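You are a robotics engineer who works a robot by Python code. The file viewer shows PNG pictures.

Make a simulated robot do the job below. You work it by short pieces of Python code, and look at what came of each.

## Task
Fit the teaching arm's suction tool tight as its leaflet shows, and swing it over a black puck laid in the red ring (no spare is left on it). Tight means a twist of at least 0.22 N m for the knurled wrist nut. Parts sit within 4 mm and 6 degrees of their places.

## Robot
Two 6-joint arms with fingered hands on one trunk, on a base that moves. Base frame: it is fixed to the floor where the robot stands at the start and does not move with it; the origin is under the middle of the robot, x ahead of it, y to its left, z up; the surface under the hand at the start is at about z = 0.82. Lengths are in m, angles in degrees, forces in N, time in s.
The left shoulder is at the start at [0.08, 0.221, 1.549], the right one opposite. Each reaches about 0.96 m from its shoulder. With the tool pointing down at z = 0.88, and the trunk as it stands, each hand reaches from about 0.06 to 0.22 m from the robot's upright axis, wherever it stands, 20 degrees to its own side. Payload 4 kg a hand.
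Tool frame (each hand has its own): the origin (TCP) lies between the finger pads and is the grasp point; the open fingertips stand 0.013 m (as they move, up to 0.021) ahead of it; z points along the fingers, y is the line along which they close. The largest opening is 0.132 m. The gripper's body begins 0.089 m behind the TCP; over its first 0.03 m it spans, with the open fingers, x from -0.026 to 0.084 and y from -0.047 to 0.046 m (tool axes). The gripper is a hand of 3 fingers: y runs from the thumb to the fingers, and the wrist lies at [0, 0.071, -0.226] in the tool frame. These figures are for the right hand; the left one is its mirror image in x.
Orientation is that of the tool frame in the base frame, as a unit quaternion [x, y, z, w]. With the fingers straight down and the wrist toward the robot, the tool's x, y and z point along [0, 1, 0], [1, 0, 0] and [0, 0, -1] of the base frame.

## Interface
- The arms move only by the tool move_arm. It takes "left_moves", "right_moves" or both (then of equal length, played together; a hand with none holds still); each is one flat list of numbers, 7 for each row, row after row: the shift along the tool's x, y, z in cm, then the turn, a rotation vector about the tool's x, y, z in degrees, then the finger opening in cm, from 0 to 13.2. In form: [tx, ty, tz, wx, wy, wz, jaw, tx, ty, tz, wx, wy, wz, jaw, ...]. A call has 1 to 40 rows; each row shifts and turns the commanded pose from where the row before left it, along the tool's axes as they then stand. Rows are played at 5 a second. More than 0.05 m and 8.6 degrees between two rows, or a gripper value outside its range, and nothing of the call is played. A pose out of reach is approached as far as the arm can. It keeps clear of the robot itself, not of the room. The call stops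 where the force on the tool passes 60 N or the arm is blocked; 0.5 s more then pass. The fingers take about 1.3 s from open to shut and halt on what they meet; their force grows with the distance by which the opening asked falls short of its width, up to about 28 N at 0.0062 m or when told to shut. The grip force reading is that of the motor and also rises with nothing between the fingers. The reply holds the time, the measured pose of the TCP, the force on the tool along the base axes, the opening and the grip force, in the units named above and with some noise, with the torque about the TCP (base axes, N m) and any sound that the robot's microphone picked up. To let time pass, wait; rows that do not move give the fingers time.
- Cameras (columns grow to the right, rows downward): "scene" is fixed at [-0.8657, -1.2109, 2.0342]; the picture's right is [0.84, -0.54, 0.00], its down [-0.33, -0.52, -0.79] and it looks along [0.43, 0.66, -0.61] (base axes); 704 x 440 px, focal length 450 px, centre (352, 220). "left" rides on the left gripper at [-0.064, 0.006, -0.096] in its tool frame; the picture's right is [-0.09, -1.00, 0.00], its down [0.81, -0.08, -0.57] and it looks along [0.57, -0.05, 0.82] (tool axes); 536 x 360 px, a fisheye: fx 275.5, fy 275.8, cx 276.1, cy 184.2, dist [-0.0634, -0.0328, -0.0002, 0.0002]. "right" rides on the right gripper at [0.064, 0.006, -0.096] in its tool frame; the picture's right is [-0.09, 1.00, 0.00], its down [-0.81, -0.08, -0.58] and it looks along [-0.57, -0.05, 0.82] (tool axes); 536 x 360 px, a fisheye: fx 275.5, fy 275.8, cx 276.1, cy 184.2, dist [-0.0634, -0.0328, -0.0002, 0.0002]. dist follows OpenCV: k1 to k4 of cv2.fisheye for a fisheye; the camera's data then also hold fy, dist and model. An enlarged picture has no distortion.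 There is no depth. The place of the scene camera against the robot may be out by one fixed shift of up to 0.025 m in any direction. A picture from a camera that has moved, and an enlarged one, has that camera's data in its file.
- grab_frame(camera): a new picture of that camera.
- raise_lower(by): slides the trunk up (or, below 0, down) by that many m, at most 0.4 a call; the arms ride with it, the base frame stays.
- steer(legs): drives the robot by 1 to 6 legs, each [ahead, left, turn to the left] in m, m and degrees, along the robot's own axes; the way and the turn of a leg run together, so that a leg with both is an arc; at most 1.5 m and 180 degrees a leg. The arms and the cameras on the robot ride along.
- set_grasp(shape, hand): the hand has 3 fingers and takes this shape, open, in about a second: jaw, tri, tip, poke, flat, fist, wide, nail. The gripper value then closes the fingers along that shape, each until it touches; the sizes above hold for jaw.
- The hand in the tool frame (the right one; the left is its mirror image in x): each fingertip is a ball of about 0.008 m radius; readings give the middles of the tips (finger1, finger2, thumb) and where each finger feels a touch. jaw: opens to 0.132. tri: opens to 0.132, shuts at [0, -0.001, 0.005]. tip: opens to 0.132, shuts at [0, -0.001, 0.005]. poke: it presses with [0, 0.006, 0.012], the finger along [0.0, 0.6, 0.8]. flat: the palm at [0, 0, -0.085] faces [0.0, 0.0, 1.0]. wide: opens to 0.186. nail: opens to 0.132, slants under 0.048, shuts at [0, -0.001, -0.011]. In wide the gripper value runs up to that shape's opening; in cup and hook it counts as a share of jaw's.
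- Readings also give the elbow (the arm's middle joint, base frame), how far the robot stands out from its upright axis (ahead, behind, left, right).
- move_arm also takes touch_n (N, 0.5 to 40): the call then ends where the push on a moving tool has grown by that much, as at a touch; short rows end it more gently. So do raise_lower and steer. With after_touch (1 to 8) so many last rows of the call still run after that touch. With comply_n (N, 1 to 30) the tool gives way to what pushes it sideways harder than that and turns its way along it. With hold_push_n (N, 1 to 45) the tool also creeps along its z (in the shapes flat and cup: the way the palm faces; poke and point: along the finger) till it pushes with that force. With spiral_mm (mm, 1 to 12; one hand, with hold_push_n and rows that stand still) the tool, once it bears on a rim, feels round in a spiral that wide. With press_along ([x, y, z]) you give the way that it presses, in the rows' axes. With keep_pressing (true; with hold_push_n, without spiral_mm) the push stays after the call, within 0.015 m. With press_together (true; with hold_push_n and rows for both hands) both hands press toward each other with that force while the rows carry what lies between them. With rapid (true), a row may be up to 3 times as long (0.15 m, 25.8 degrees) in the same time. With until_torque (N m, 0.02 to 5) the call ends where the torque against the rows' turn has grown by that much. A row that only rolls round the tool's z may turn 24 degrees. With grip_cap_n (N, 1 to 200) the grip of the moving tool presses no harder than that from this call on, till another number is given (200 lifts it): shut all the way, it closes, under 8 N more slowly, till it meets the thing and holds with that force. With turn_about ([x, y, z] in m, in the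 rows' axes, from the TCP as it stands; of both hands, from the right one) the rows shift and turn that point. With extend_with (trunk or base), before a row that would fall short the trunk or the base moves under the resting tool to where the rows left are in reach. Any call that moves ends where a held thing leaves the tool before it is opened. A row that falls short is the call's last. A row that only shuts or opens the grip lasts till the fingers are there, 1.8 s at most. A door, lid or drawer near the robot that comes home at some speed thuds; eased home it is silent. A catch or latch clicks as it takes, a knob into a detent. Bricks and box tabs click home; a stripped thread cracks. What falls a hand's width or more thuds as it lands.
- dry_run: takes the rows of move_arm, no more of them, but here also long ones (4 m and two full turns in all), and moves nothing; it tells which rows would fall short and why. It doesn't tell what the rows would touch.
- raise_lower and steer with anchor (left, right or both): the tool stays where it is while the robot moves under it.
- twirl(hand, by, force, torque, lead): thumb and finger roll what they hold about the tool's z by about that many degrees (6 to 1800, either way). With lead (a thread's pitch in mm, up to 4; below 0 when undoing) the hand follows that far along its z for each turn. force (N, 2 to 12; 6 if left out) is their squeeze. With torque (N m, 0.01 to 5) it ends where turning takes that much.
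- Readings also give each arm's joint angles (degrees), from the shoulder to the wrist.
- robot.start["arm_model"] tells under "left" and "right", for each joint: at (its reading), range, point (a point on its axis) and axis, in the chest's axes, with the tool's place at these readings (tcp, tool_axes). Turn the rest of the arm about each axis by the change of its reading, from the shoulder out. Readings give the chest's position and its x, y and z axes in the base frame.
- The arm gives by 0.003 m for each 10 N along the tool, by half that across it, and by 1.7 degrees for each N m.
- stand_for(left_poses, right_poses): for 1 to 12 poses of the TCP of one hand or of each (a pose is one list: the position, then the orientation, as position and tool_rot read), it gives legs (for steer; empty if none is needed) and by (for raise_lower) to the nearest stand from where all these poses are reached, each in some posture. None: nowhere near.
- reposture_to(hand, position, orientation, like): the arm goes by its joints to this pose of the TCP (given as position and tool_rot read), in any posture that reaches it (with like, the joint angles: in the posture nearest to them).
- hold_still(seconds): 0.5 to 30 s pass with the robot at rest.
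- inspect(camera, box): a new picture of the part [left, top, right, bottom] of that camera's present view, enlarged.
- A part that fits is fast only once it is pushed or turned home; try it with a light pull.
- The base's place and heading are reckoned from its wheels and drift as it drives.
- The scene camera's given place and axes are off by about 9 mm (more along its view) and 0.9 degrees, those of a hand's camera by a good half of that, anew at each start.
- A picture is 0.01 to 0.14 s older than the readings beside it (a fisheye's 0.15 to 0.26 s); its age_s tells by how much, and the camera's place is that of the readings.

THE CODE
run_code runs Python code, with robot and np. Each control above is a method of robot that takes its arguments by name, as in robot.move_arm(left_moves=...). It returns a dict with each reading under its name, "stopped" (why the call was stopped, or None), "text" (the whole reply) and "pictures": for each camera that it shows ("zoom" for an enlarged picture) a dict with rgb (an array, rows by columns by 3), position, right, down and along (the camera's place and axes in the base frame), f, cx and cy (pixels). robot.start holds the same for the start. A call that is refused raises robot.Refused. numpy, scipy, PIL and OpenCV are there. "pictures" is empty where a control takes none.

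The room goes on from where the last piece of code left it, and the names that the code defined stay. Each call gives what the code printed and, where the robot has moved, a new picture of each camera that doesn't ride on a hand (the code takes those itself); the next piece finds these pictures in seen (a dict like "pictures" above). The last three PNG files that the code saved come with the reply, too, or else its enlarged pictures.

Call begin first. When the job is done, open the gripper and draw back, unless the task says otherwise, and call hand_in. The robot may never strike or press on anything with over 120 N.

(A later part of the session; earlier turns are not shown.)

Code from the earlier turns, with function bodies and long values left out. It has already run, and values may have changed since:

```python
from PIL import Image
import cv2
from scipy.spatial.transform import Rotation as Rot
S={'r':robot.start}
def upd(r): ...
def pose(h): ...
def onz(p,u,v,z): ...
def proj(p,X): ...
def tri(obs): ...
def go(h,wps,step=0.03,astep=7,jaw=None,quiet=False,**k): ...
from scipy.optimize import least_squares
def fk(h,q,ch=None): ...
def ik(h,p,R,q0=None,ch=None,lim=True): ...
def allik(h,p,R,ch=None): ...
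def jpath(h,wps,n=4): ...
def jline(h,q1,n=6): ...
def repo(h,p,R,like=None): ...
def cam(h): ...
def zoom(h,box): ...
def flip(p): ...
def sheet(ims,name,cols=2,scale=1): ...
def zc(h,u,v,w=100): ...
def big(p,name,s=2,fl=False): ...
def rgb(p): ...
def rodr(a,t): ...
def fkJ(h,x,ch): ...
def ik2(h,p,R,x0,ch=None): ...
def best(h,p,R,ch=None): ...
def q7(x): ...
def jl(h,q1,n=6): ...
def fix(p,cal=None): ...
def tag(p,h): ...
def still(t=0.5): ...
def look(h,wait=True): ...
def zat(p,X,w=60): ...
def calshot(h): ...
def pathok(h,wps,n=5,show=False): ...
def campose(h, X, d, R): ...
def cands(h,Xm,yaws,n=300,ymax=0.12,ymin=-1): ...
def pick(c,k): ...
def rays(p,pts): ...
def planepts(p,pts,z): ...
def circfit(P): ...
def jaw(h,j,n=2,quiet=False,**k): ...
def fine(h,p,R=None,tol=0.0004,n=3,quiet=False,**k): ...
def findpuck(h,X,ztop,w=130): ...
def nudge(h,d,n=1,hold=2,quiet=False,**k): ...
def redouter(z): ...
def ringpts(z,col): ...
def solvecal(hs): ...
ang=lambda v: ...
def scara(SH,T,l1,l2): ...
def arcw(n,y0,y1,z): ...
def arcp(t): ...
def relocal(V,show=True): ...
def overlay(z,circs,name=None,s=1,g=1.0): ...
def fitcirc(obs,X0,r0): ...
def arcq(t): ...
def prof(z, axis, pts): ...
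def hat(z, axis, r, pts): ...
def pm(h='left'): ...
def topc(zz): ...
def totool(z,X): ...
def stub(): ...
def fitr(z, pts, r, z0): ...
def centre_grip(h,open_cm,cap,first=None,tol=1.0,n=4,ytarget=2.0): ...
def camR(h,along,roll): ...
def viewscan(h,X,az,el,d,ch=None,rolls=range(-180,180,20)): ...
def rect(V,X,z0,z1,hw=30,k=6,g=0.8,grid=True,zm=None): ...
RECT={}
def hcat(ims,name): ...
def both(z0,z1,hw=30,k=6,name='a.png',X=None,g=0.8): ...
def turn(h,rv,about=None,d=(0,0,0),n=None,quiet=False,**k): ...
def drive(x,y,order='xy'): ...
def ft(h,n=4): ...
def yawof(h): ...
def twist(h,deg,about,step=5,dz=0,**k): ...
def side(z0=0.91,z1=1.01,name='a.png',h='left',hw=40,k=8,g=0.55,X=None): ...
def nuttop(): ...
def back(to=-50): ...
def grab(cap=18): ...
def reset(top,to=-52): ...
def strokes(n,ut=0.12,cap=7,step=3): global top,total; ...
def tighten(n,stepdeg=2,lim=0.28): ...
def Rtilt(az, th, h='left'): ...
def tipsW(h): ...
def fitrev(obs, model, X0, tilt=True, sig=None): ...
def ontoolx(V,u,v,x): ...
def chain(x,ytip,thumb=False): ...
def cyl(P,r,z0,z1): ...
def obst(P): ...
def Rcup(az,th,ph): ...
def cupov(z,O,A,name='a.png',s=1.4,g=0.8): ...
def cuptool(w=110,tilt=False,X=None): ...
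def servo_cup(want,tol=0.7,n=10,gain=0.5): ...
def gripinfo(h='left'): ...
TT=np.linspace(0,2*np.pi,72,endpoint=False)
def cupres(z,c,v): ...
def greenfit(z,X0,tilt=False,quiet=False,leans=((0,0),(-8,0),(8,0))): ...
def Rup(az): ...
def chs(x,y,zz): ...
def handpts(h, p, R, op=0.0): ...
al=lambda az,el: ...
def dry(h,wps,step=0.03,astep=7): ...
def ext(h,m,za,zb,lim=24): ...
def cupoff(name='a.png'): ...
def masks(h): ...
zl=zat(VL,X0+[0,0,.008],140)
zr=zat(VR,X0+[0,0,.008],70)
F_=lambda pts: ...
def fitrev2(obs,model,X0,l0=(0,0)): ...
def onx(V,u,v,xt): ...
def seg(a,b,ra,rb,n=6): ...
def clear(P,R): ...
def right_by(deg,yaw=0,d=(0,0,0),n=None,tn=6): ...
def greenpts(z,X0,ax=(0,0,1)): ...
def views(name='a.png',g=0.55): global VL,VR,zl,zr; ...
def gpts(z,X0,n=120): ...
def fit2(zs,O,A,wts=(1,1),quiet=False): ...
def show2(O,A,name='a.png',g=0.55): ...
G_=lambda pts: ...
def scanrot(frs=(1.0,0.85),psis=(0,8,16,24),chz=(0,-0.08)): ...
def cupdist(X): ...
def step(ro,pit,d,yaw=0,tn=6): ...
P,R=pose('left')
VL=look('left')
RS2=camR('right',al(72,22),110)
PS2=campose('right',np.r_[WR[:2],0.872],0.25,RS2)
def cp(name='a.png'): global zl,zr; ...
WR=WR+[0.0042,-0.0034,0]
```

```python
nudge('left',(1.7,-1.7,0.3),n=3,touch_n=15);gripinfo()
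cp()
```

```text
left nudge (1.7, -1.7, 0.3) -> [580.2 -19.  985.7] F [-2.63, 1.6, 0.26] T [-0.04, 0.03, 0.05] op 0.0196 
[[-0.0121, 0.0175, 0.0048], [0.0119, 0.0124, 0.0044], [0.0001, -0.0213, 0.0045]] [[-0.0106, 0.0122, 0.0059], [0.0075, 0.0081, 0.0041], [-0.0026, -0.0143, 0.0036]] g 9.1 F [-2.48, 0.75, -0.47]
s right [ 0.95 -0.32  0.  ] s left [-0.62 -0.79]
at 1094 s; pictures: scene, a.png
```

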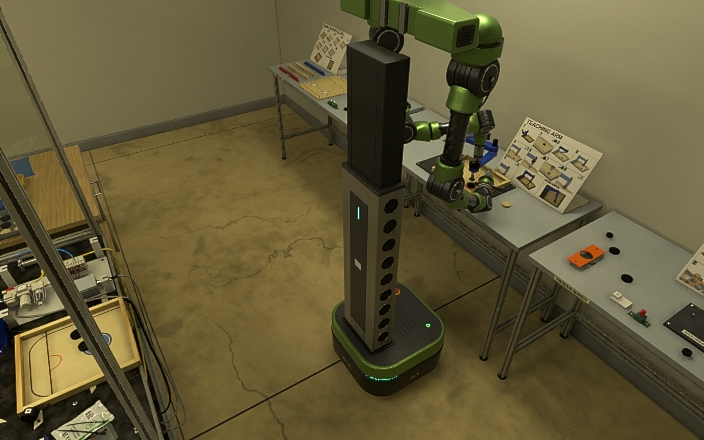

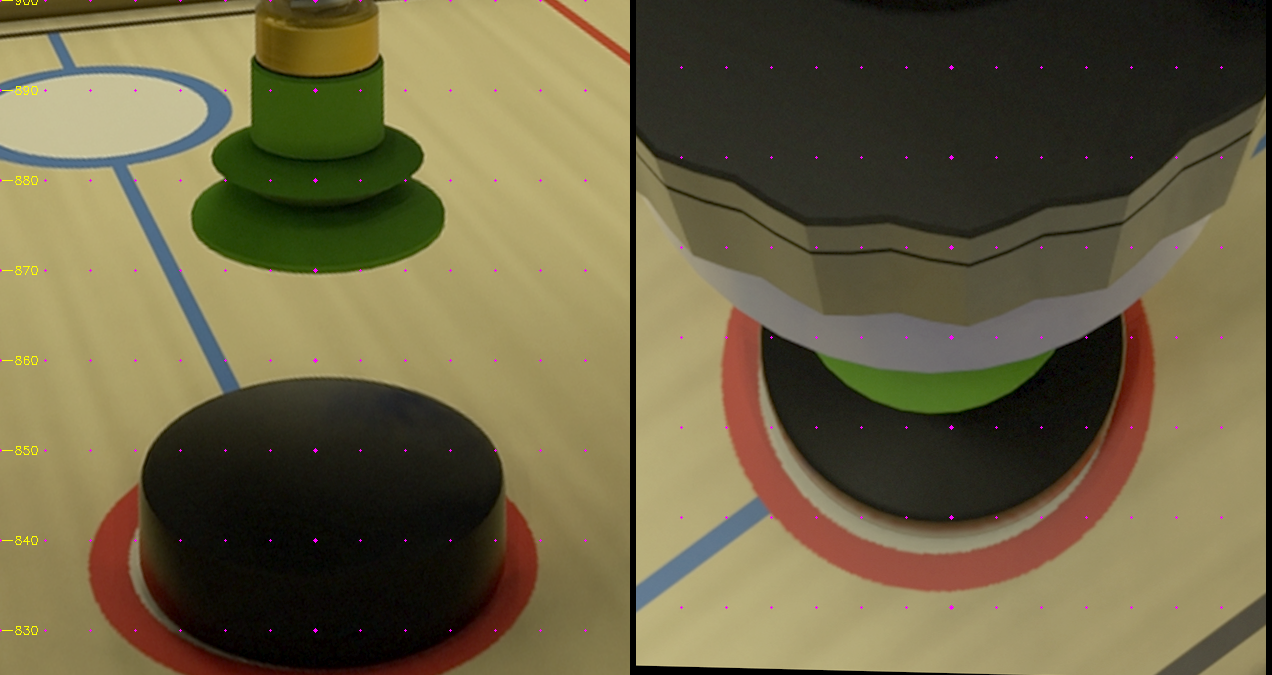

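```python
nudge('left',(-0.6,0.2,0),n=1)
jaw('left',5.0,grip_cap_n=12)
P,R=pose('left');go('left',[(P+[0,0,0.075],None)],step=0.012,touch_n=4)
cp('a.png')
PL=np.array([0.815,0.388,0.852]);FT=np.r_[WR[:2],1.04]
for bx,by in [(0.06,-0.07),(0.12,-0.07),(0.12,0.0),(0.18,0.0),(0.18,0.08)]:
  for cz in (1.48,1.55):
    s=''
    for az in (-45,-30,-15):
        a1=ik2('left',PL,Rtilt(az,25),[0,10,90,-40,-80,-100],chs(bx,by,cz));a2=ik2('left',FT,Rtilt(az,25),[0,10,90,-40,-80,-100],chs(bx,by,cz));s+=f' | {az}: {a1[1]:.0f} {a2[1]:.0f} elb{(a2[2][2]-[bx,by,0]).round(2)[:2]}'
    print(bx,by,cz,s)
```

```text
left nudge (-0.6, 0.2, 0) -> [580.2 -19.3 985.7] F [-0.85, 1.09, 0.2] T [0.01, -0.03, 0.03] op 0.0203 
left jaw 5.0 op 0.0498 g 0.0 tips [[-0.0126, 0.0334, 0.0055], [0.0112, 0.033, 0.0058], [-0.0005, -0.0334, 0.0036]] F [0.5, 1.3, -1.7] None
left t 1099.3 p [ 0.5807 -0.0198  1.0637] y [-0.708 -0.706 -0.026] z [ 0.034  0.003 -0.999] F [0.3, 0.0, 0.3] T [0.01, -0.01, -0.01] op 0.0498 g 0.1 J [-28.2, 9.3, 0.0, 103.0, -39.7, -96.0, -115.1] STOP None
s right [ 0.95 -0.32  0.  ] s left [-0.6 -0.8]
0.06 -0.07 1.48  | -45: -99 28 elb[0.12 0.2 ] | -30: -99 22 elb[0.13 0.19] | -15: -99 11 elb[0.14 0.18]
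0.06 -0.07 1.55  | -45: -99 37 elb[0.1  0.21] | -30: -99 31 elb[0.11 0.2 ] | -15: -99 19 elb[0.12 0.19]
0.12 -0.07 1.48  | -45: 9 20 elb[0.07 0.22] | -30: 18 18 elb[0.08 0.22] | -15: 20 7 elb[0.1 0.2]
0.12 -0.07 1.55  | -45: -99 29 elb[0.05 0.24] | -30: -99 27 elb[0.06 0.23] | -15: -99 15 elb[0.08 0.21]
0.12 0.0 1.48  | -45: 24 24 elb[0.1 0.2] | -30: 28 13 elb[0.11 0.19] | -15: 28 2 elb[0.13 0.17]
0.12 0.0 1.55  | -45: -99 33 elb[0.08 0.21] | -30: -99 22 elb[0.1 0.2] | -15: -13 10 elb[0.11 0.18]
0.18 0.0 1.48  | -45: 21 19 elb[0.07 0.23] | -30: 45 8 elb[0.08 0.21] | -15: 45 -3 elb[0.1  0.19]
0.18 0.0 1.55  | -45: 17 28 elb[0.05 0.25] | -30: 25 17 elb[0.07 0.23] | -15: 26 5 elb[0.09 0.21]
0.18 0.08 1.48  | -45: 36 15 elb[0.1  0.18] | -30: 49 4 elb[0.11 0.16] | -15: 49 -6 elb[0.13 0.13]
0.18 0.08 1.55  | -45: 30 24 elb[0.09 0.2 ] | -30: 32 12 elb[0.1  0.17] | -15: 31 1 elb[0.12 0.15]
at 1100 s; pictures: scene, a.png
```

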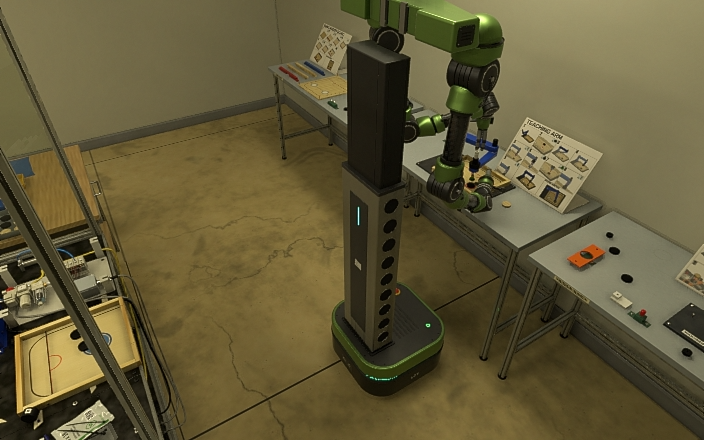

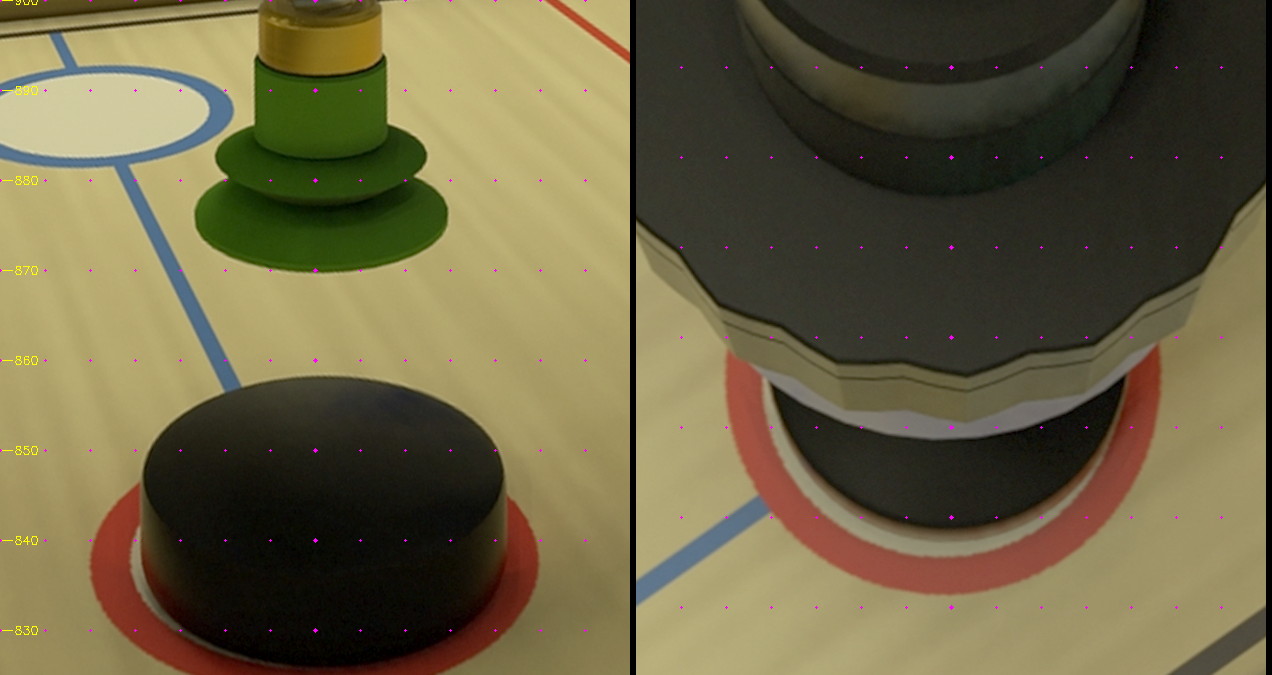

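```python
wps=[((0.53,-0.22,1.02),camR('right',al(85,18),125)),((0.48,-0.36,1.12),camR('right',al(85,25),135))];print(pathok('right',wps,n=10,show=True));dry('right',wps)
go('right',wps)
wps=[((0.54,0.05,1.08),Rtilt(-40,12)),((0.52,0.22,1.06),Rtilt(-25,25))];print(pathok('left',wps,n=10,show=True));dry('left',wps)
go('left',wps,jaw=4.0)
drive(0.16,0.10,'yx')
upd(robot.raise_lower(by=-0.06));print(S['r']['chest position'],pose('left')[0],pose('right')[0])
VL=look('left');big(VL,'a.png',fl=True)
```

```text
[ 0.53 -0.22  1.02] [ 17. -17.  97. 101. -62.  88.] 48.7 25.2 wrist [ 0.37 -0.38  1.09] elb [ 0.06 -0.27  1.19]
[ 0.48 -0.36  1.12] [ 44. -15. 119.  82. -86. 118.] 28.0 25.2 wrist [ 0.33 -0.5   1.23] elb [ 0.09 -0.26  1.18]
25.225115032324084
11 every row is in reach
right fingertips at the last pose, as now bent (base frame): [[0.464, -0.379, 1.086], [0.449, -0.36, 1.091], [0.509, -0.346, 1.141]]
right t 1102.6 p [ 0.4779 -0.3596  1.1182] y [-0.681 -0.304 -0.667] z [ 0.456  0.537 -0.71 ] F [0.3, -0.3, -0.7] T [-0.01, -0.01, 0.02] op 0.0618 g 0.1 J [45.3, -15.4, 0.0, 119.7, 82.3, -86.4, 117.9] STOP None
[0.54 0.05 1.08] [ -19.   -4.  121.  -33.  -91. -114.] 24.5 19.7 wrist [0.46 0.03 1.3 ] elb [0.16 0.14 1.18]
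[0.52 0.22 1.06] [  13.  -17.  126.  -20.  -68. -117.] 21.2 19.7 wrist [0.4  0.2  1.26] elb [0.08 0.13 1.19]
19.691662352145002
9 every row is in reach
left fingertips at the last pose, as now bent (base frame): [[0.498, 0.194, 1.05], [0.517, 0.185, 1.06], [0.535, 0.25, 1.056]]
left t 1105.1 p [0.5206 0.2226 1.0594] y [-0.42  -0.908 -0.002] z [ 0.387 -0.177 -0.905] F [0.2, 0.0, -1.0] T [0.01, -0.02, -0.01] op 0.0395 g 0.0 J [13.7, -17.4, 0.0, 126.5, -20.2, -67.3, -117.0] STOP None
[0.1588, 0.101, -1.6] None [0.5755, -0.1835, 1.1199] [0.618, 0.3965, 1.0597]
[0.1633, 0.1008, 1.4971] [0.6188 0.3959 1.0001] [ 0.5773 -0.1843  1.059 ]
at 1110 s; pictures: scene, a.png
```

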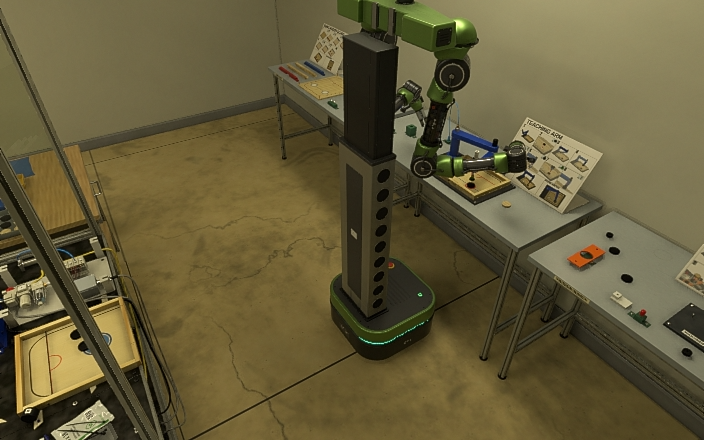

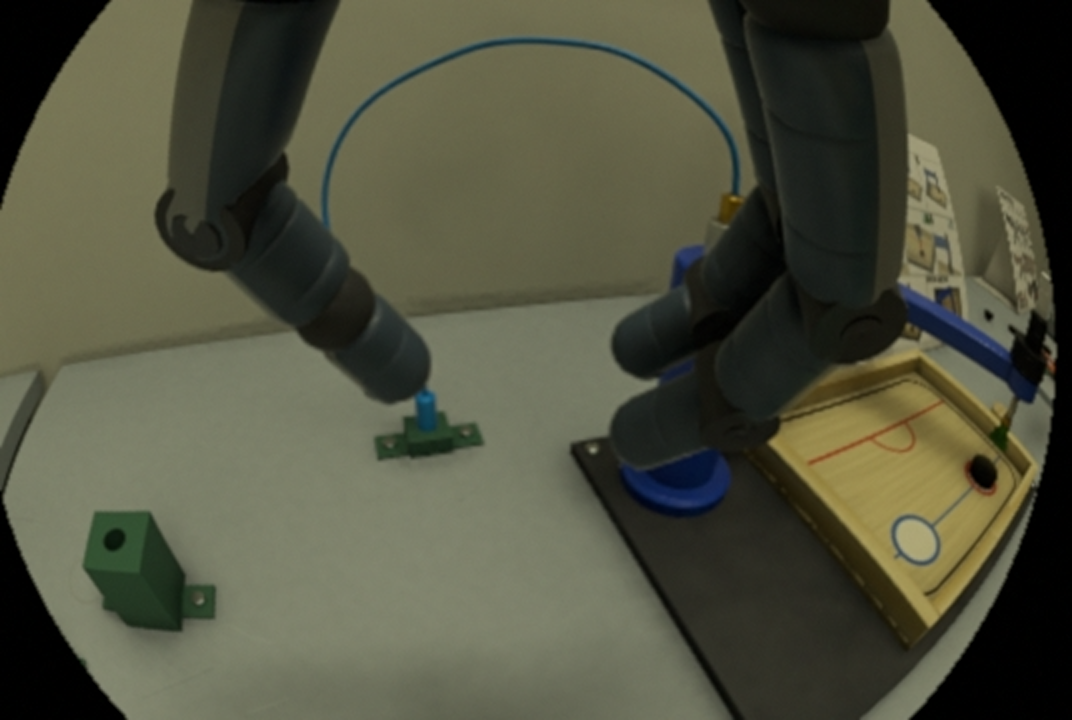

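```python
X=onz(VL,(1072-425)/2,(720-395)/2,0.860);print(X)
Rp=Rtilt(-32,25);dv=np.array([np.cos(np.radians(-32)),np.sin(np.radians(-32)),0])
wps=[(X-dv*0.10+[0,0,0.07],Rp),(X-dv*0.045+[0,0,0.025],None)];print(pathok('left',wps+[(X+[0,0,-0.003],None)],show=True))
go('left',wps,step=0.02)
VL1=look('left');big(VL1,'b.png',fl=True);z1=zat(VL1,X+[0,0,-0.008],110);overlay(z1,[(X,0.007),(X-[0,0,0.025],0.007)],'a.png',1.4,0.8)
```

```text
[0.8183 0.3832 0.86  ]
[0.734 0.436 0.93 ] [  18.    1.   98.  -13.  -54. -126.] 46.4 26.4 wrist [0.62 0.43 1.13] elb [0.28 0.33 1.12]
[0.78  0.407 0.885] [  12.    7.   83.  -20.  -47. -115.] 56.5 26.4 wrist [0.66 0.4  1.09] elb [0.33 0.33 1.13]
[0.818 0.383 0.857] [   9.   13.   69.  -26.  -43. -107.] 44.3 26.4 wrist [0.7  0.37 1.06] elb [0.37 0.33 1.14]
26.35273531943068
left t 1112.9 p [0.7786 0.4081 0.883 ] y [-0.531 -0.847 -0.001] z [ 0.357 -0.222 -0.907] F [0.1, -0.4, 0.0] T [0.01, -0.02, 0.0] op 0.0395 g 0.0 J [12.5, 5.9, 0.0, 84.0, -20.0, -47.5, -115.8] STOP None
at 1113 s; pictures: scene, b.png, a.png
```

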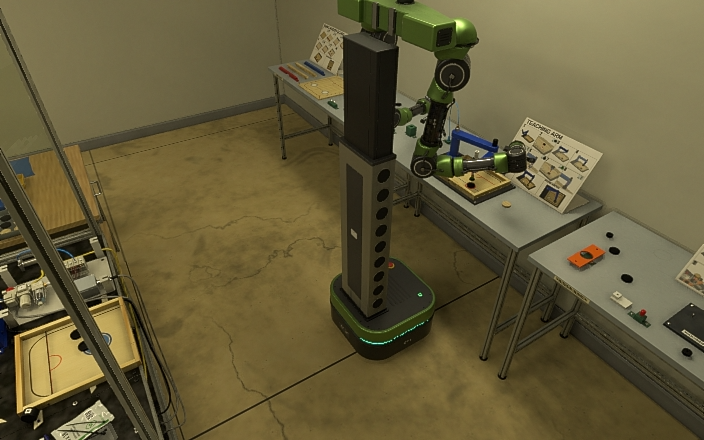

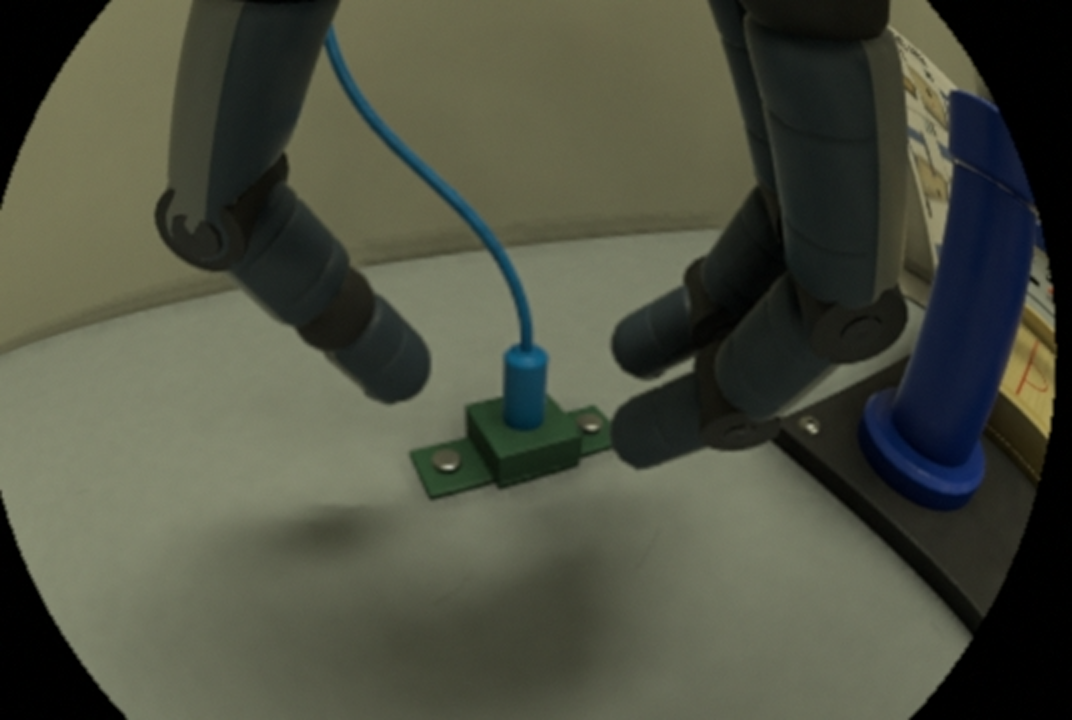

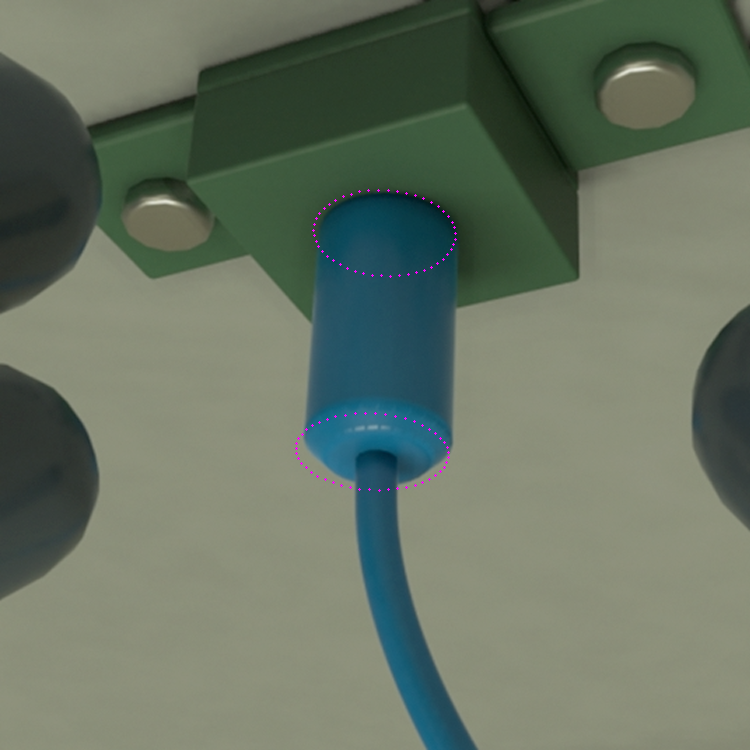

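```python
Rp=Rtilt(-32,18)
go('left',[(X-dv*0.012+[0,0,0.012],Rp)],step=0.008,touch_n=3)
VL2=look('left');z2=zat(VL2,X+[0,0,-0.008],130);overlay(z2,[(X,0.0068),(X-[0,0,0.025],0.0068)],'a.png',1.4,0.8)
```

```text
left t 1115.3 p [0.8074 0.3875 0.8719] y [-0.529 -0.848 -0.002] z [ 0.267 -0.165 -0.949] F [-0.5, 0.4, -0.1] T [0.0, 0.01, 0.0] op 0.0395 g 0.0 J [7.5, 13.3, 0.0, 74.1, -27.4, -51.9, -111.0] STOP None
at 1116 s; pictures: scene, a.png
```

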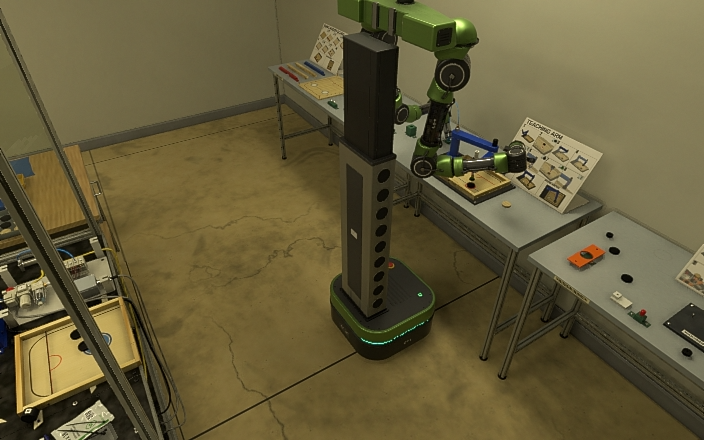

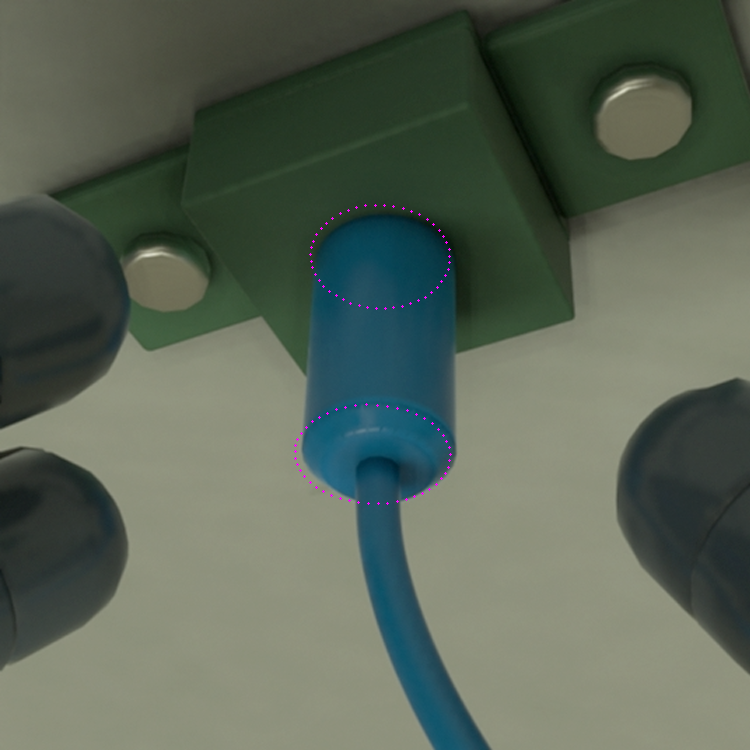

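```python
print(tri([(z1,376/1.4,463/1.4),(z2,378/1.4,472/1.4)]),tri([(z1,387/1.4,238/1.4),(z2,383/1.4,266/1.4)]),tri([(z1,466/1.4,103/1.4),(z2,467/1.4,102/1.4)]))
print(onz(z2,383/1.4,266/1.4,0.8345),onz(z2,379/1.4,450/1.4,0.8575),onz(z1,387/1.4,238/1.4,0.8345),onz(z1,379/1.4,437/1.4,0.8575))
PLG=onz(z2,379/1.4,450/1.4,0.8575);G=np.r_[PLG[:2],0.8515]
P,R=pose('left');tp=G-R@[0,0.002,0.005]
go('left',[(tp+[0,0,0.006],None),(tp,None)],step=0.004,touch_n=3)
jaw('left',2.6)
VL=look('left');z=zat(VL,G,150);overlay(z,[(PLG,0.0068),(PLG-[0,0,0.023],0.0068)],'a.png',1.4,0.8);print(totool(z,G)*1000)
```

```text
(array([0.8211, 0.3822, 0.8593]), [0.1, 0.1]) (array([0.8201, 0.3825, 0.834 ]), [0.0, 0.0]) (array([0.8069, 0.3975, 0.8323]), [0.1, 0.1])
[0.8197 0.3828 0.8345] [0.8204 0.3827 0.8575] [0.8195 0.3828 0.8345] [0.8197 0.3831 0.8575]
left t 1117.8 p [0.8238 0.3882 0.8572] y [-0.531 -0.847 -0.001] z [ 0.265 -0.165 -0.95 ] F [0.5, 0.2, -0.5] T [-0.01, -0.06, 0.02] op 0.0395 g 0.0 J [7.2, 16.3, 0.0, 67.7, -29.0, -49.0, -108.6] STOP None
left jaw 2.6 op 0.026 g 0.0 tips [[-0.0125, 0.0207, 0.0053], [0.0117, 0.0211, 0.005], [0.0, -0.0215, 0.0035]] F [-0.1, 0.2, -0.4] None
[-1.7023  6.4564  5.4311]
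at 1119 s; pictures: scene, a.png
```

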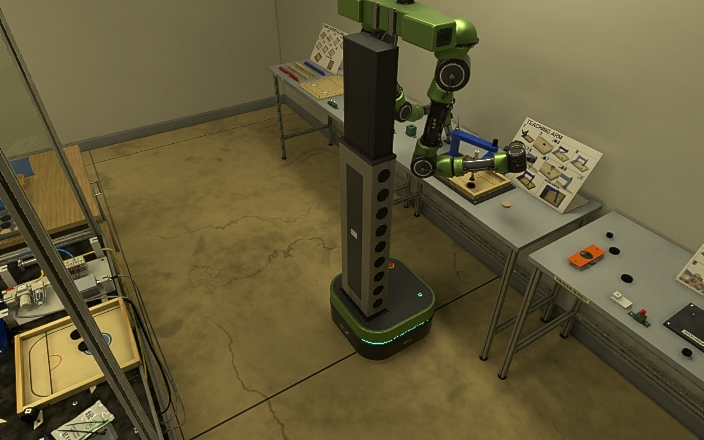

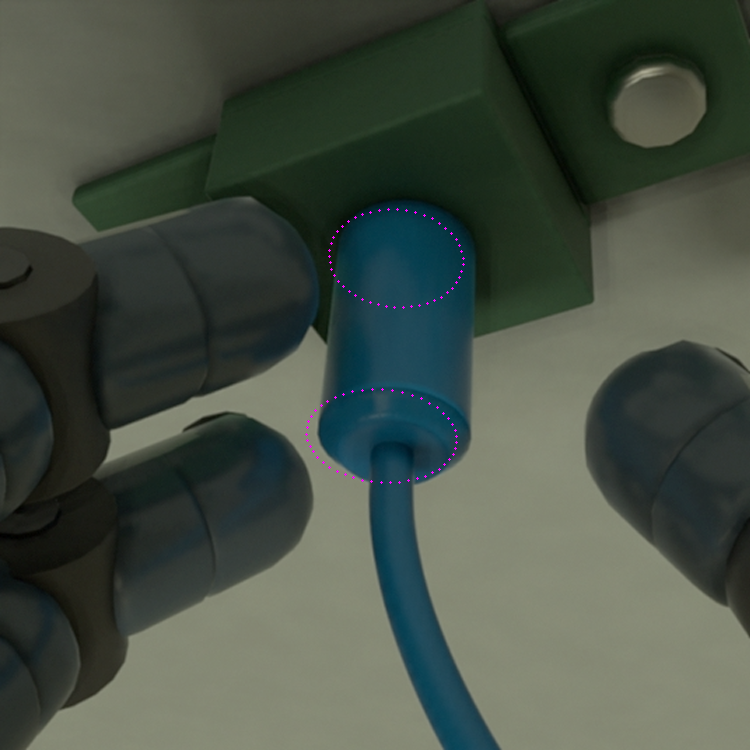

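```python
PLP=[(6.4,0),(6.8,0.5),(6.8,23),(4.8,25)]
def bluepts(z,X0):
    m=cv2.GaussianBlur(rgb(z).astype(float),(0,0),1.0);g=(m[...,2]>2.6*m[...,0])&(m[...,2]>1.05*m[...,1])&(m[...,2]>25)
    sc=np.linalg.norm(np.array(X0)-z['position'])/z['f']*1000;k=int(6/sc)|1
    g=cv2.morphologyEx(g.astype(np.uint8),cv2.MORPH_CLOSE,np.ones((9,9),np.uint8));g=cv2.morphologyEx(g,cv2.MORPH_OPEN,cv2.getStructuringElement(cv2.MORPH_ELLIPSE,(k,k)))
    cs=max(cv2.findContours(g,cv2.RETR_EXTERNAL,cv2.CHAIN_APPROX_NONE)[0],key=cv2.contourArea)[:,0];return cs+.5
def plugfit(z,B0,fixz=True,tilt=False):
    c=bluepts(z,B0);c=c[::max(1,len(c)//150)]
    def f(v):
        A=Rot.from_rotvec(np.radians([v[3],v[4],0])).as_matrix();U=np.vstack([proj(z,(v[:3]+A[:,2]*h_+r_*(np.outer(np.cos(TT),A[:,0])+np.outer(np.sin(TT),A[:,1])))/1000) for r_,h_ in PLP]).astype(np.float32)
        H=cv2.convexHull(U);sc=np.linalg.norm(v[:3]/1000-z['position'])/z['f']*1000
        return np.r_[[cv2.pointPolygonTest(H,(float(p[0]),float(p[1])),True)*sc for p in c],(v[2]-B0[2]*1000)*(10 if fixz else 0.05),v[3:]*(0.02 if tilt else 10)]
    v=np.r_[np.array(B0)*1000,0,0]
    for fs in (1.0,0.2):
        s=least_squares(lambda w:f(v+w-100),np.full(5,100.),loss='cauchy',f_scale=fs,diff_step=3e-4);v=v+s.x-100
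    A=Rot.from_rotvec(np.radians([v[3],v[4],0])).as_matrix();return v[:3]/1000,A,np.median(np.abs(s.fun))
PB=np.r_[PLG[:2],0.8345]
for i in range(6):
    VL=look('left');z=zat(VL,PB+[0,0,.014],150);PB,A,e=plugfit(z,PB);t=totool(z,PB+[0,0,0.017])*1000;print(PB.round(4),t.round(1),round(e,2),z['P'])
    d=t-[0,2.2,5]
    if np.abs(d[:2]).max()<0.6 and abs(d[2])<1.0: break
    if i<5: nudge('left',z['R']@d*(0.8 if i==0 else 0.5),quiet=True,touch_n=3)
overlay(z,[(PB,0.0068),(PB+[0,0,0.023],0.0068)],'a.png',1.4,0.8);
```

```text
[0.8199 0.3841 0.8345] [-2.8  5.5  5.1] 0.31 [0.8238 0.3882 0.8572]
[0.8203 0.3832 0.8345] [-0.1  2.1  6.1] 0.3 [0.8199 0.3859 0.8573]
[0.8207 0.3826 0.8345] [1.5 4.4 7.2] 0.42 [0.8199 0.3883 0.8579]
[0.8206 0.3835 0.8345] [-0.4  0.   4.5] 0.37 [0.8197 0.3841 0.8559]
[0.82   0.3831 0.8345] [-1.   1.8  4.5] 0.29 [0.8205 0.3849 0.8561]
[0.8202 0.383  0.8345] [-0.7  1.7  4.5] 0.3 [0.8205 0.3848 0.856 ]
at 1126 s; pictures: scene, a.png
```

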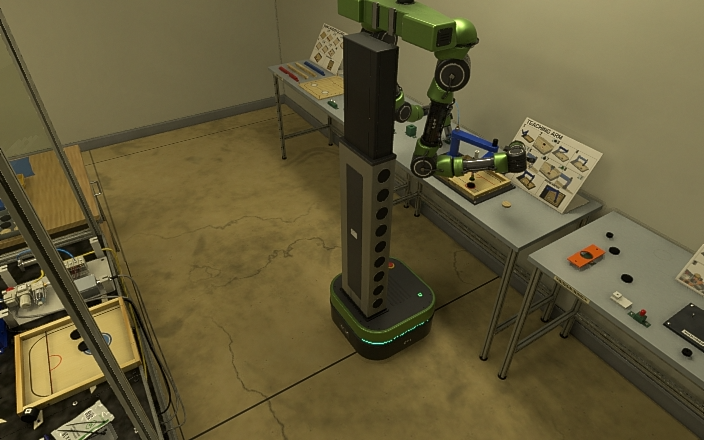

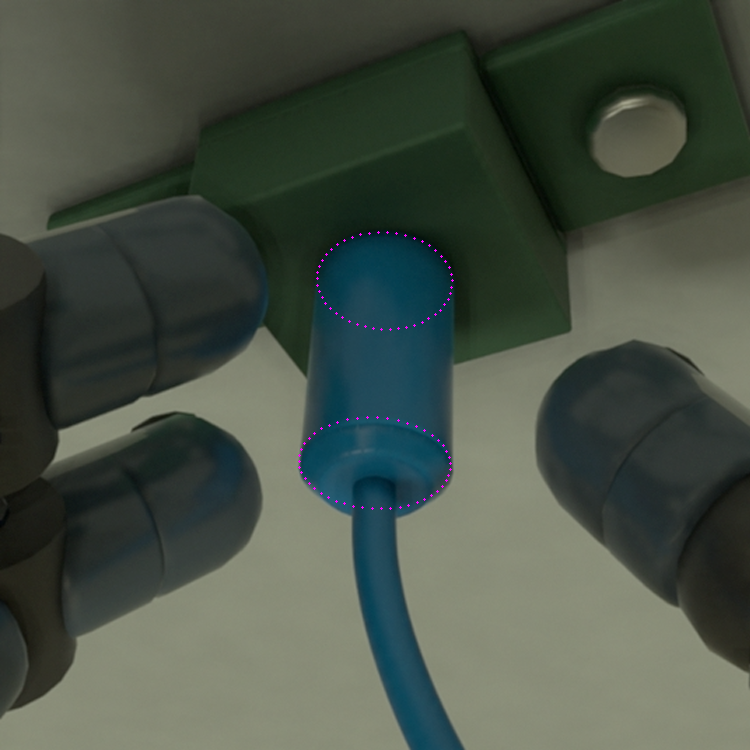

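```python
jaw('left',0,n=3,grip_cap_n=5);gripinfo();gripinfo()
def plugview(name='a.png',B=None):
    global z
    VL=look('left');z=zat(VL,VL['P']+VL['R']@[0,0,.006],150);B=PB if B is None else B
    overlay(z,[(B,0.0068),(B+[0,0,0.023],0.0068)],name,1.4,0.7)
plugview()
```

```text
left jaw 0 op 0.0046 g 3.7 tips [[-0.0122, 0.0127, 0.0046], [0.0117, 0.0099, 0.005], [0.0, -0.011, 0.0036]] F [-0.2, -1.2, -0.2] None
[[-0.0121, 0.0108, 0.0052], [0.0121, 0.0093, 0.005], [0.0, -0.011, 0.0036]] [[-0.0062, 0.0064, 0.0064], [0.0053, 0.0064, 0.0034], [-0.0014, -0.0043, 0.0043]] g 4.5 F [-0.72, -0.23, 0.07]
[[-0.0121, 0.0108, 0.0052], [0.012, 0.0097, 0.0047], [0.0, -0.011, 0.0036]] [[-0.0072, 0.0074, 0.006], [0.0066, 0.0063, 0.0032], [-0.0015, -0.0041, 0.0031]] g 5.0 F [-0.5, -0.17, -0.2]
at 1130 s; pictures: scene, a.png
```

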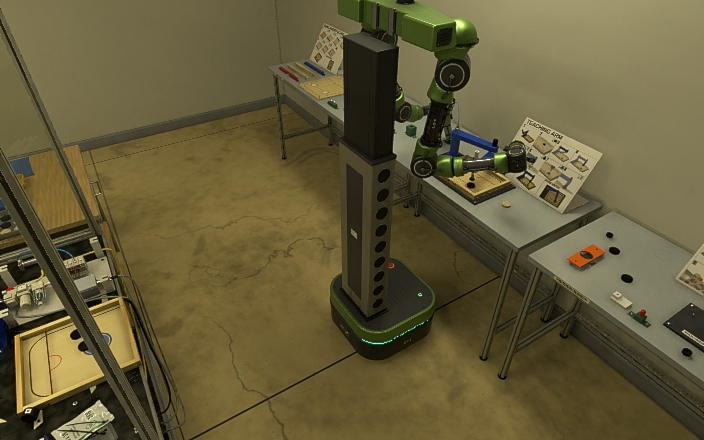

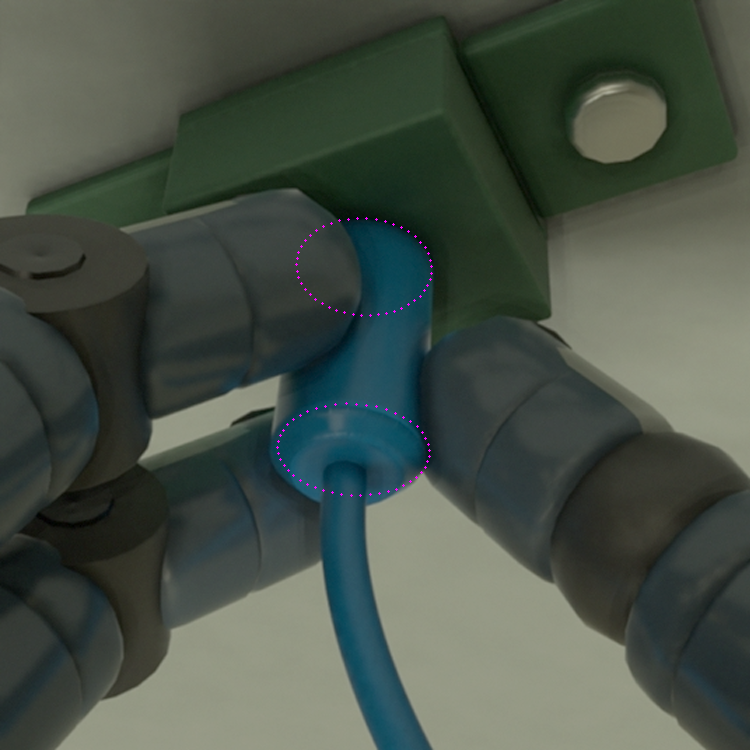

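```python
jaw('left',0,n=3,grip_cap_n=10);gripinfo();still(2);gripinfo()
r=nudge('left',(0,0,4),n=4,touch_n=6);gripinfo();still(2);gripinfo()
plugview(B=PB+[0,0,0.004])
```

```text
left jaw 0 op 0.0049 g 10.0 tips [[-0.0121, 0.0108, 0.0052], [0.012, 0.0088, 0.0036], [-0.0005, -0.0095, 0.0043]] F [-0.1, 0.5, 0.3] None
[[-0.0121, 0.0108, 0.0052], [0.012, 0.0088, 0.0036], [-0.0005, -0.0095, 0.0043]] [[-0.0072, 0.0073, 0.0062], [0.0054, 0.0055, 0.0028], [-0.0012, -0.0031, 0.0044]] g 10.1 F [-0.6, 0.21, 0.03]
[[-0.0121, 0.0108, 0.0052], [0.012, 0.0098, 0.0056], [-0.0005, -0.0095, 0.0043]] [[-0.0067, 0.0072, 0.0077], [0.0053, 0.0064, 0.0031], [-0.0012, -0.0026, 0.0031]] g 10.0 F [-1.09, 0.0, -0.02]
left nudge (0, 0, 4) -> [818.8 386.6 860.3] F [-0.24, 0.57, 0.1] T [-0.01, 0.02, -0.03] op 0.0043 
[[-0.0121, 0.0108, 0.0052], [0.012, 0.0098, 0.0056], [-0.0005, -0.0095, 0.0043]] [[-0.0076, 0.0065, 0.0059], [0.0054, 0.0062, 0.0034], [-0.0013, -0.004, 0.0031]] g 9.8 F [-0.32, -0.37, -0.35]
[[-0.0121, 0.0108, 0.0052], [0.012, 0.0098, 0.0056], [-0.0005, -0.0095, 0.0043]] [[-0.0069, 0.0072, 0.0063], [0.0057, 0.0066, 0.0033], [-0.0011, -0.0035, 0.0035]] g 9.9 F [-0.46, -0.39, -0.35]
at 1138 s; pictures: scene, a.png
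```

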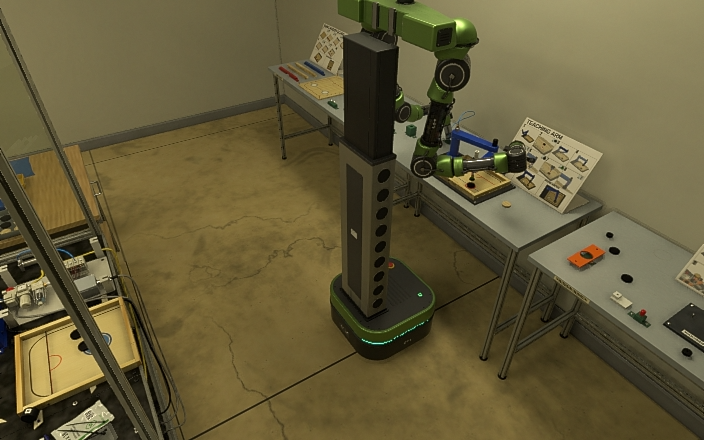

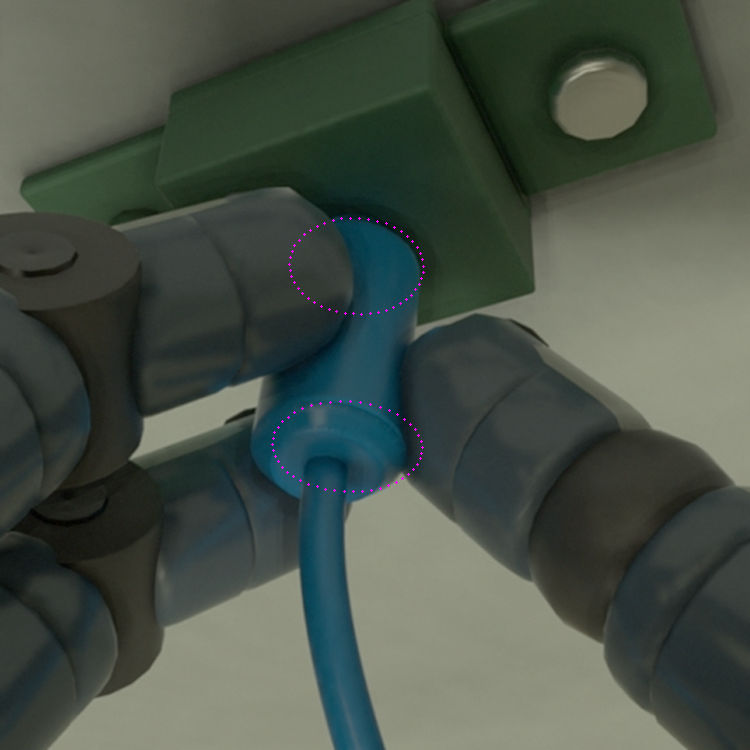

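```python
r=nudge('left',(0,0,16),n=8,touch_n=5);gripinfo()
plugview(B=PB+[0,0,0.020])
def scz(box=(400,70,540,200),name='c.png'):
    Image.fromarray(np.asarray(robot.inspect(camera='scene',box=list(box))['pictures']['zoom']['rgb']).astype(np.uint8)).save(name)
scz();big(look('right'),'b.png',fl=True)
```

```text
left nudge (0, 0, 16) -> [818.7 386.2 876.2] F [0.19, -0.01, -0.3] T [-0.01, -0.01, -0.01] op 0.0042 
[[-0.0121, 0.0108, 0.0052], [0.012, 0.0098, 0.0056], [-0.0005, -0.0095, 0.0043]] [[-0.0077, 0.0067, 0.0077], [0.0058, 0.0059, 0.0027], [-0.0011, -0.0034, 0.0037]] g 9.3 F [0.28, 0.29, 0.03]
at 1142 s; pictures: scene, a.png, c.png, b.png
```

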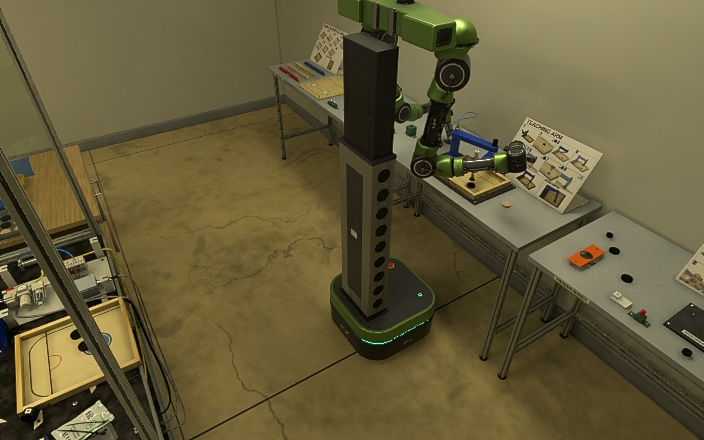

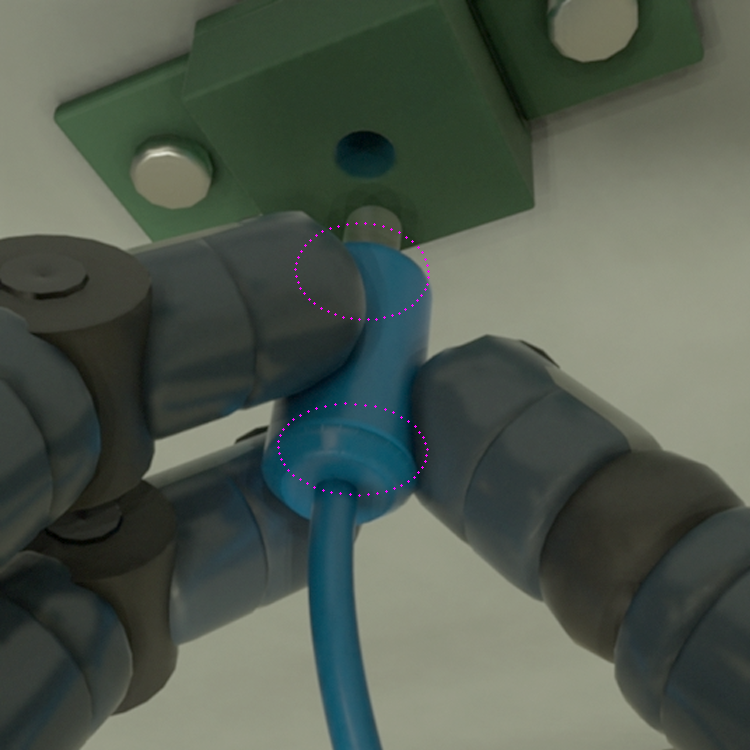

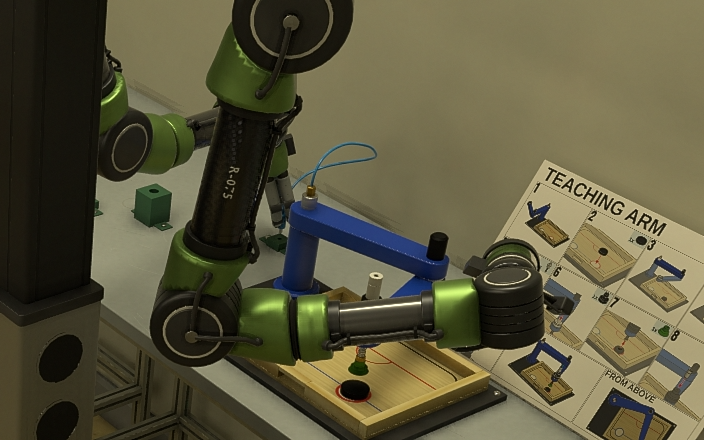

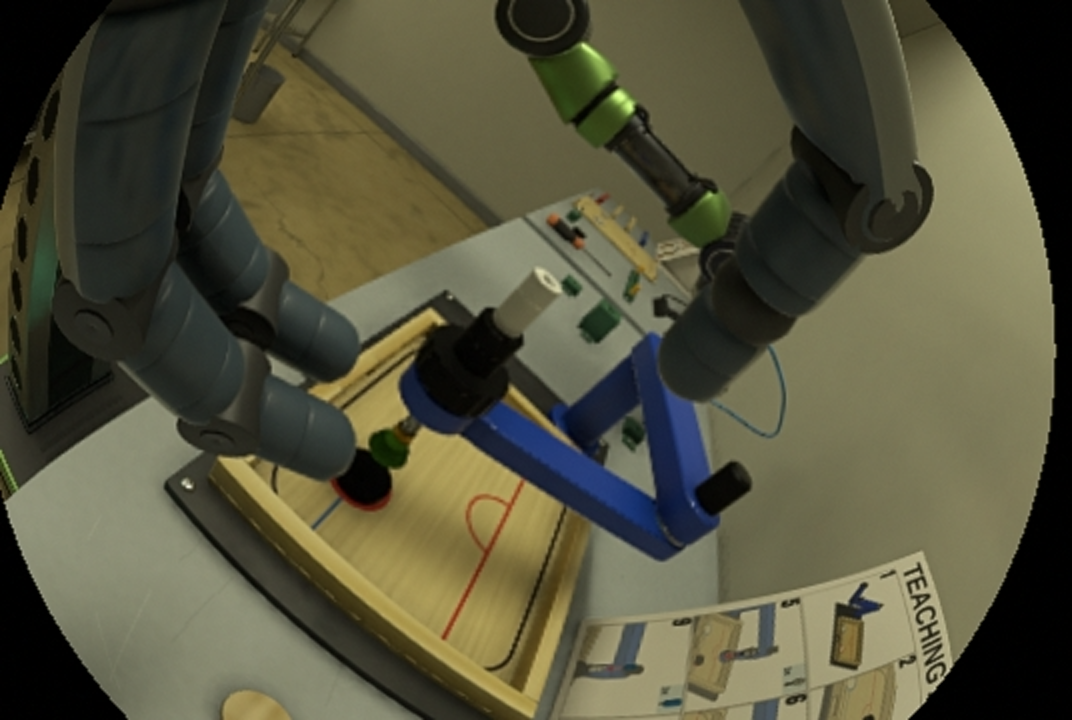

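```python
wps=[((0.80,0.40,0.93),None),((0.74,0.41,1.0),None)];print(pathok('left',wps,show=True))
go('left',wps,step=0.012,touch_n=5);gripinfo()
upd(robot.raise_lower(by=0.06));print(S['r']['chest position'])
wps=[((0.67,0.37,1.09),Rtilt(-36,18))];print(pathok('left',wps,show=True))
go('left',wps,step=0.012,touch_n=5);gripinfo()
plugview();scz()
```

```text
[0.8  0.4  0.93] [   9.   12.   85.  -23.  -60. -118.] 54.1 48.9 wrist [0.7  0.38 1.14] elb [0.36 0.33 1.14]
[0.74 0.41 1.  ] [  12.    5.  106.  -20.  -72. -126.] 41.2 41.2 wrist [0.64 0.39 1.21] elb [0.31 0.33 1.13]
41.16828513776318
left t 1148.7 p [0.7391 0.4111 0.9974] y [-0.531 -0.847 -0.001] z [ 0.265 -0.165 -0.95 ] F [-1.0, -1.1, -0.8] T [-0.01, 0.03, 0.01] op 0.0043 g 10.3 J [11.7, 4.3, 0.0, 106.7, -19.6, -72.0, -126.0] STOP None
[[-0.0118, 0.0097, 0.005], [0.012, 0.0098, 0.0056], [-0.0005, -0.0095, 0.0043]] [[-0.0074, 0.0068, 0.0072], [0.006, 0.0062, 0.0027], [-0.001, -0.0041, 0.0043]] g 9.3 F [0.08, 0.14, -0.3]
[0.1638, 0.1, 1.5565]
[0.67 0.37 1.09] [   8.   -5.  122.  -19.  -78. -128.] 25.0 25.0 wrist [0.57 0.35 1.3 ] elb [0.25 0.32 1.18]
24.988643512883584
left t 1154.7 p [0.6688 0.3695 1.092 ] y [-0.587 -0.81  -0.   ] z [ 0.249 -0.18  -0.952] F [0.2, -0.5, -1.9] T [0.0, 0.02, 0.0] op 0.005 g 10.0 J [8.0, -5.1, 0.0, 123.1, -18.9, -78.7, -128.5] STOP None
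[[-0.0118, 0.0097, 0.005], [0.0121, 0.0089, 0.0044], [-0.0005, -0.0095, 0.0043]] [[-0.0071, 0.0067, 0.0058], [0.0062, 0.0066, 0.0034], [-0.0006, -0.0029, 0.0031]] g 9.8 F [0.26, -0.19, -0.23]
at 1156 s; pictures: scene, a.png, c.png
```

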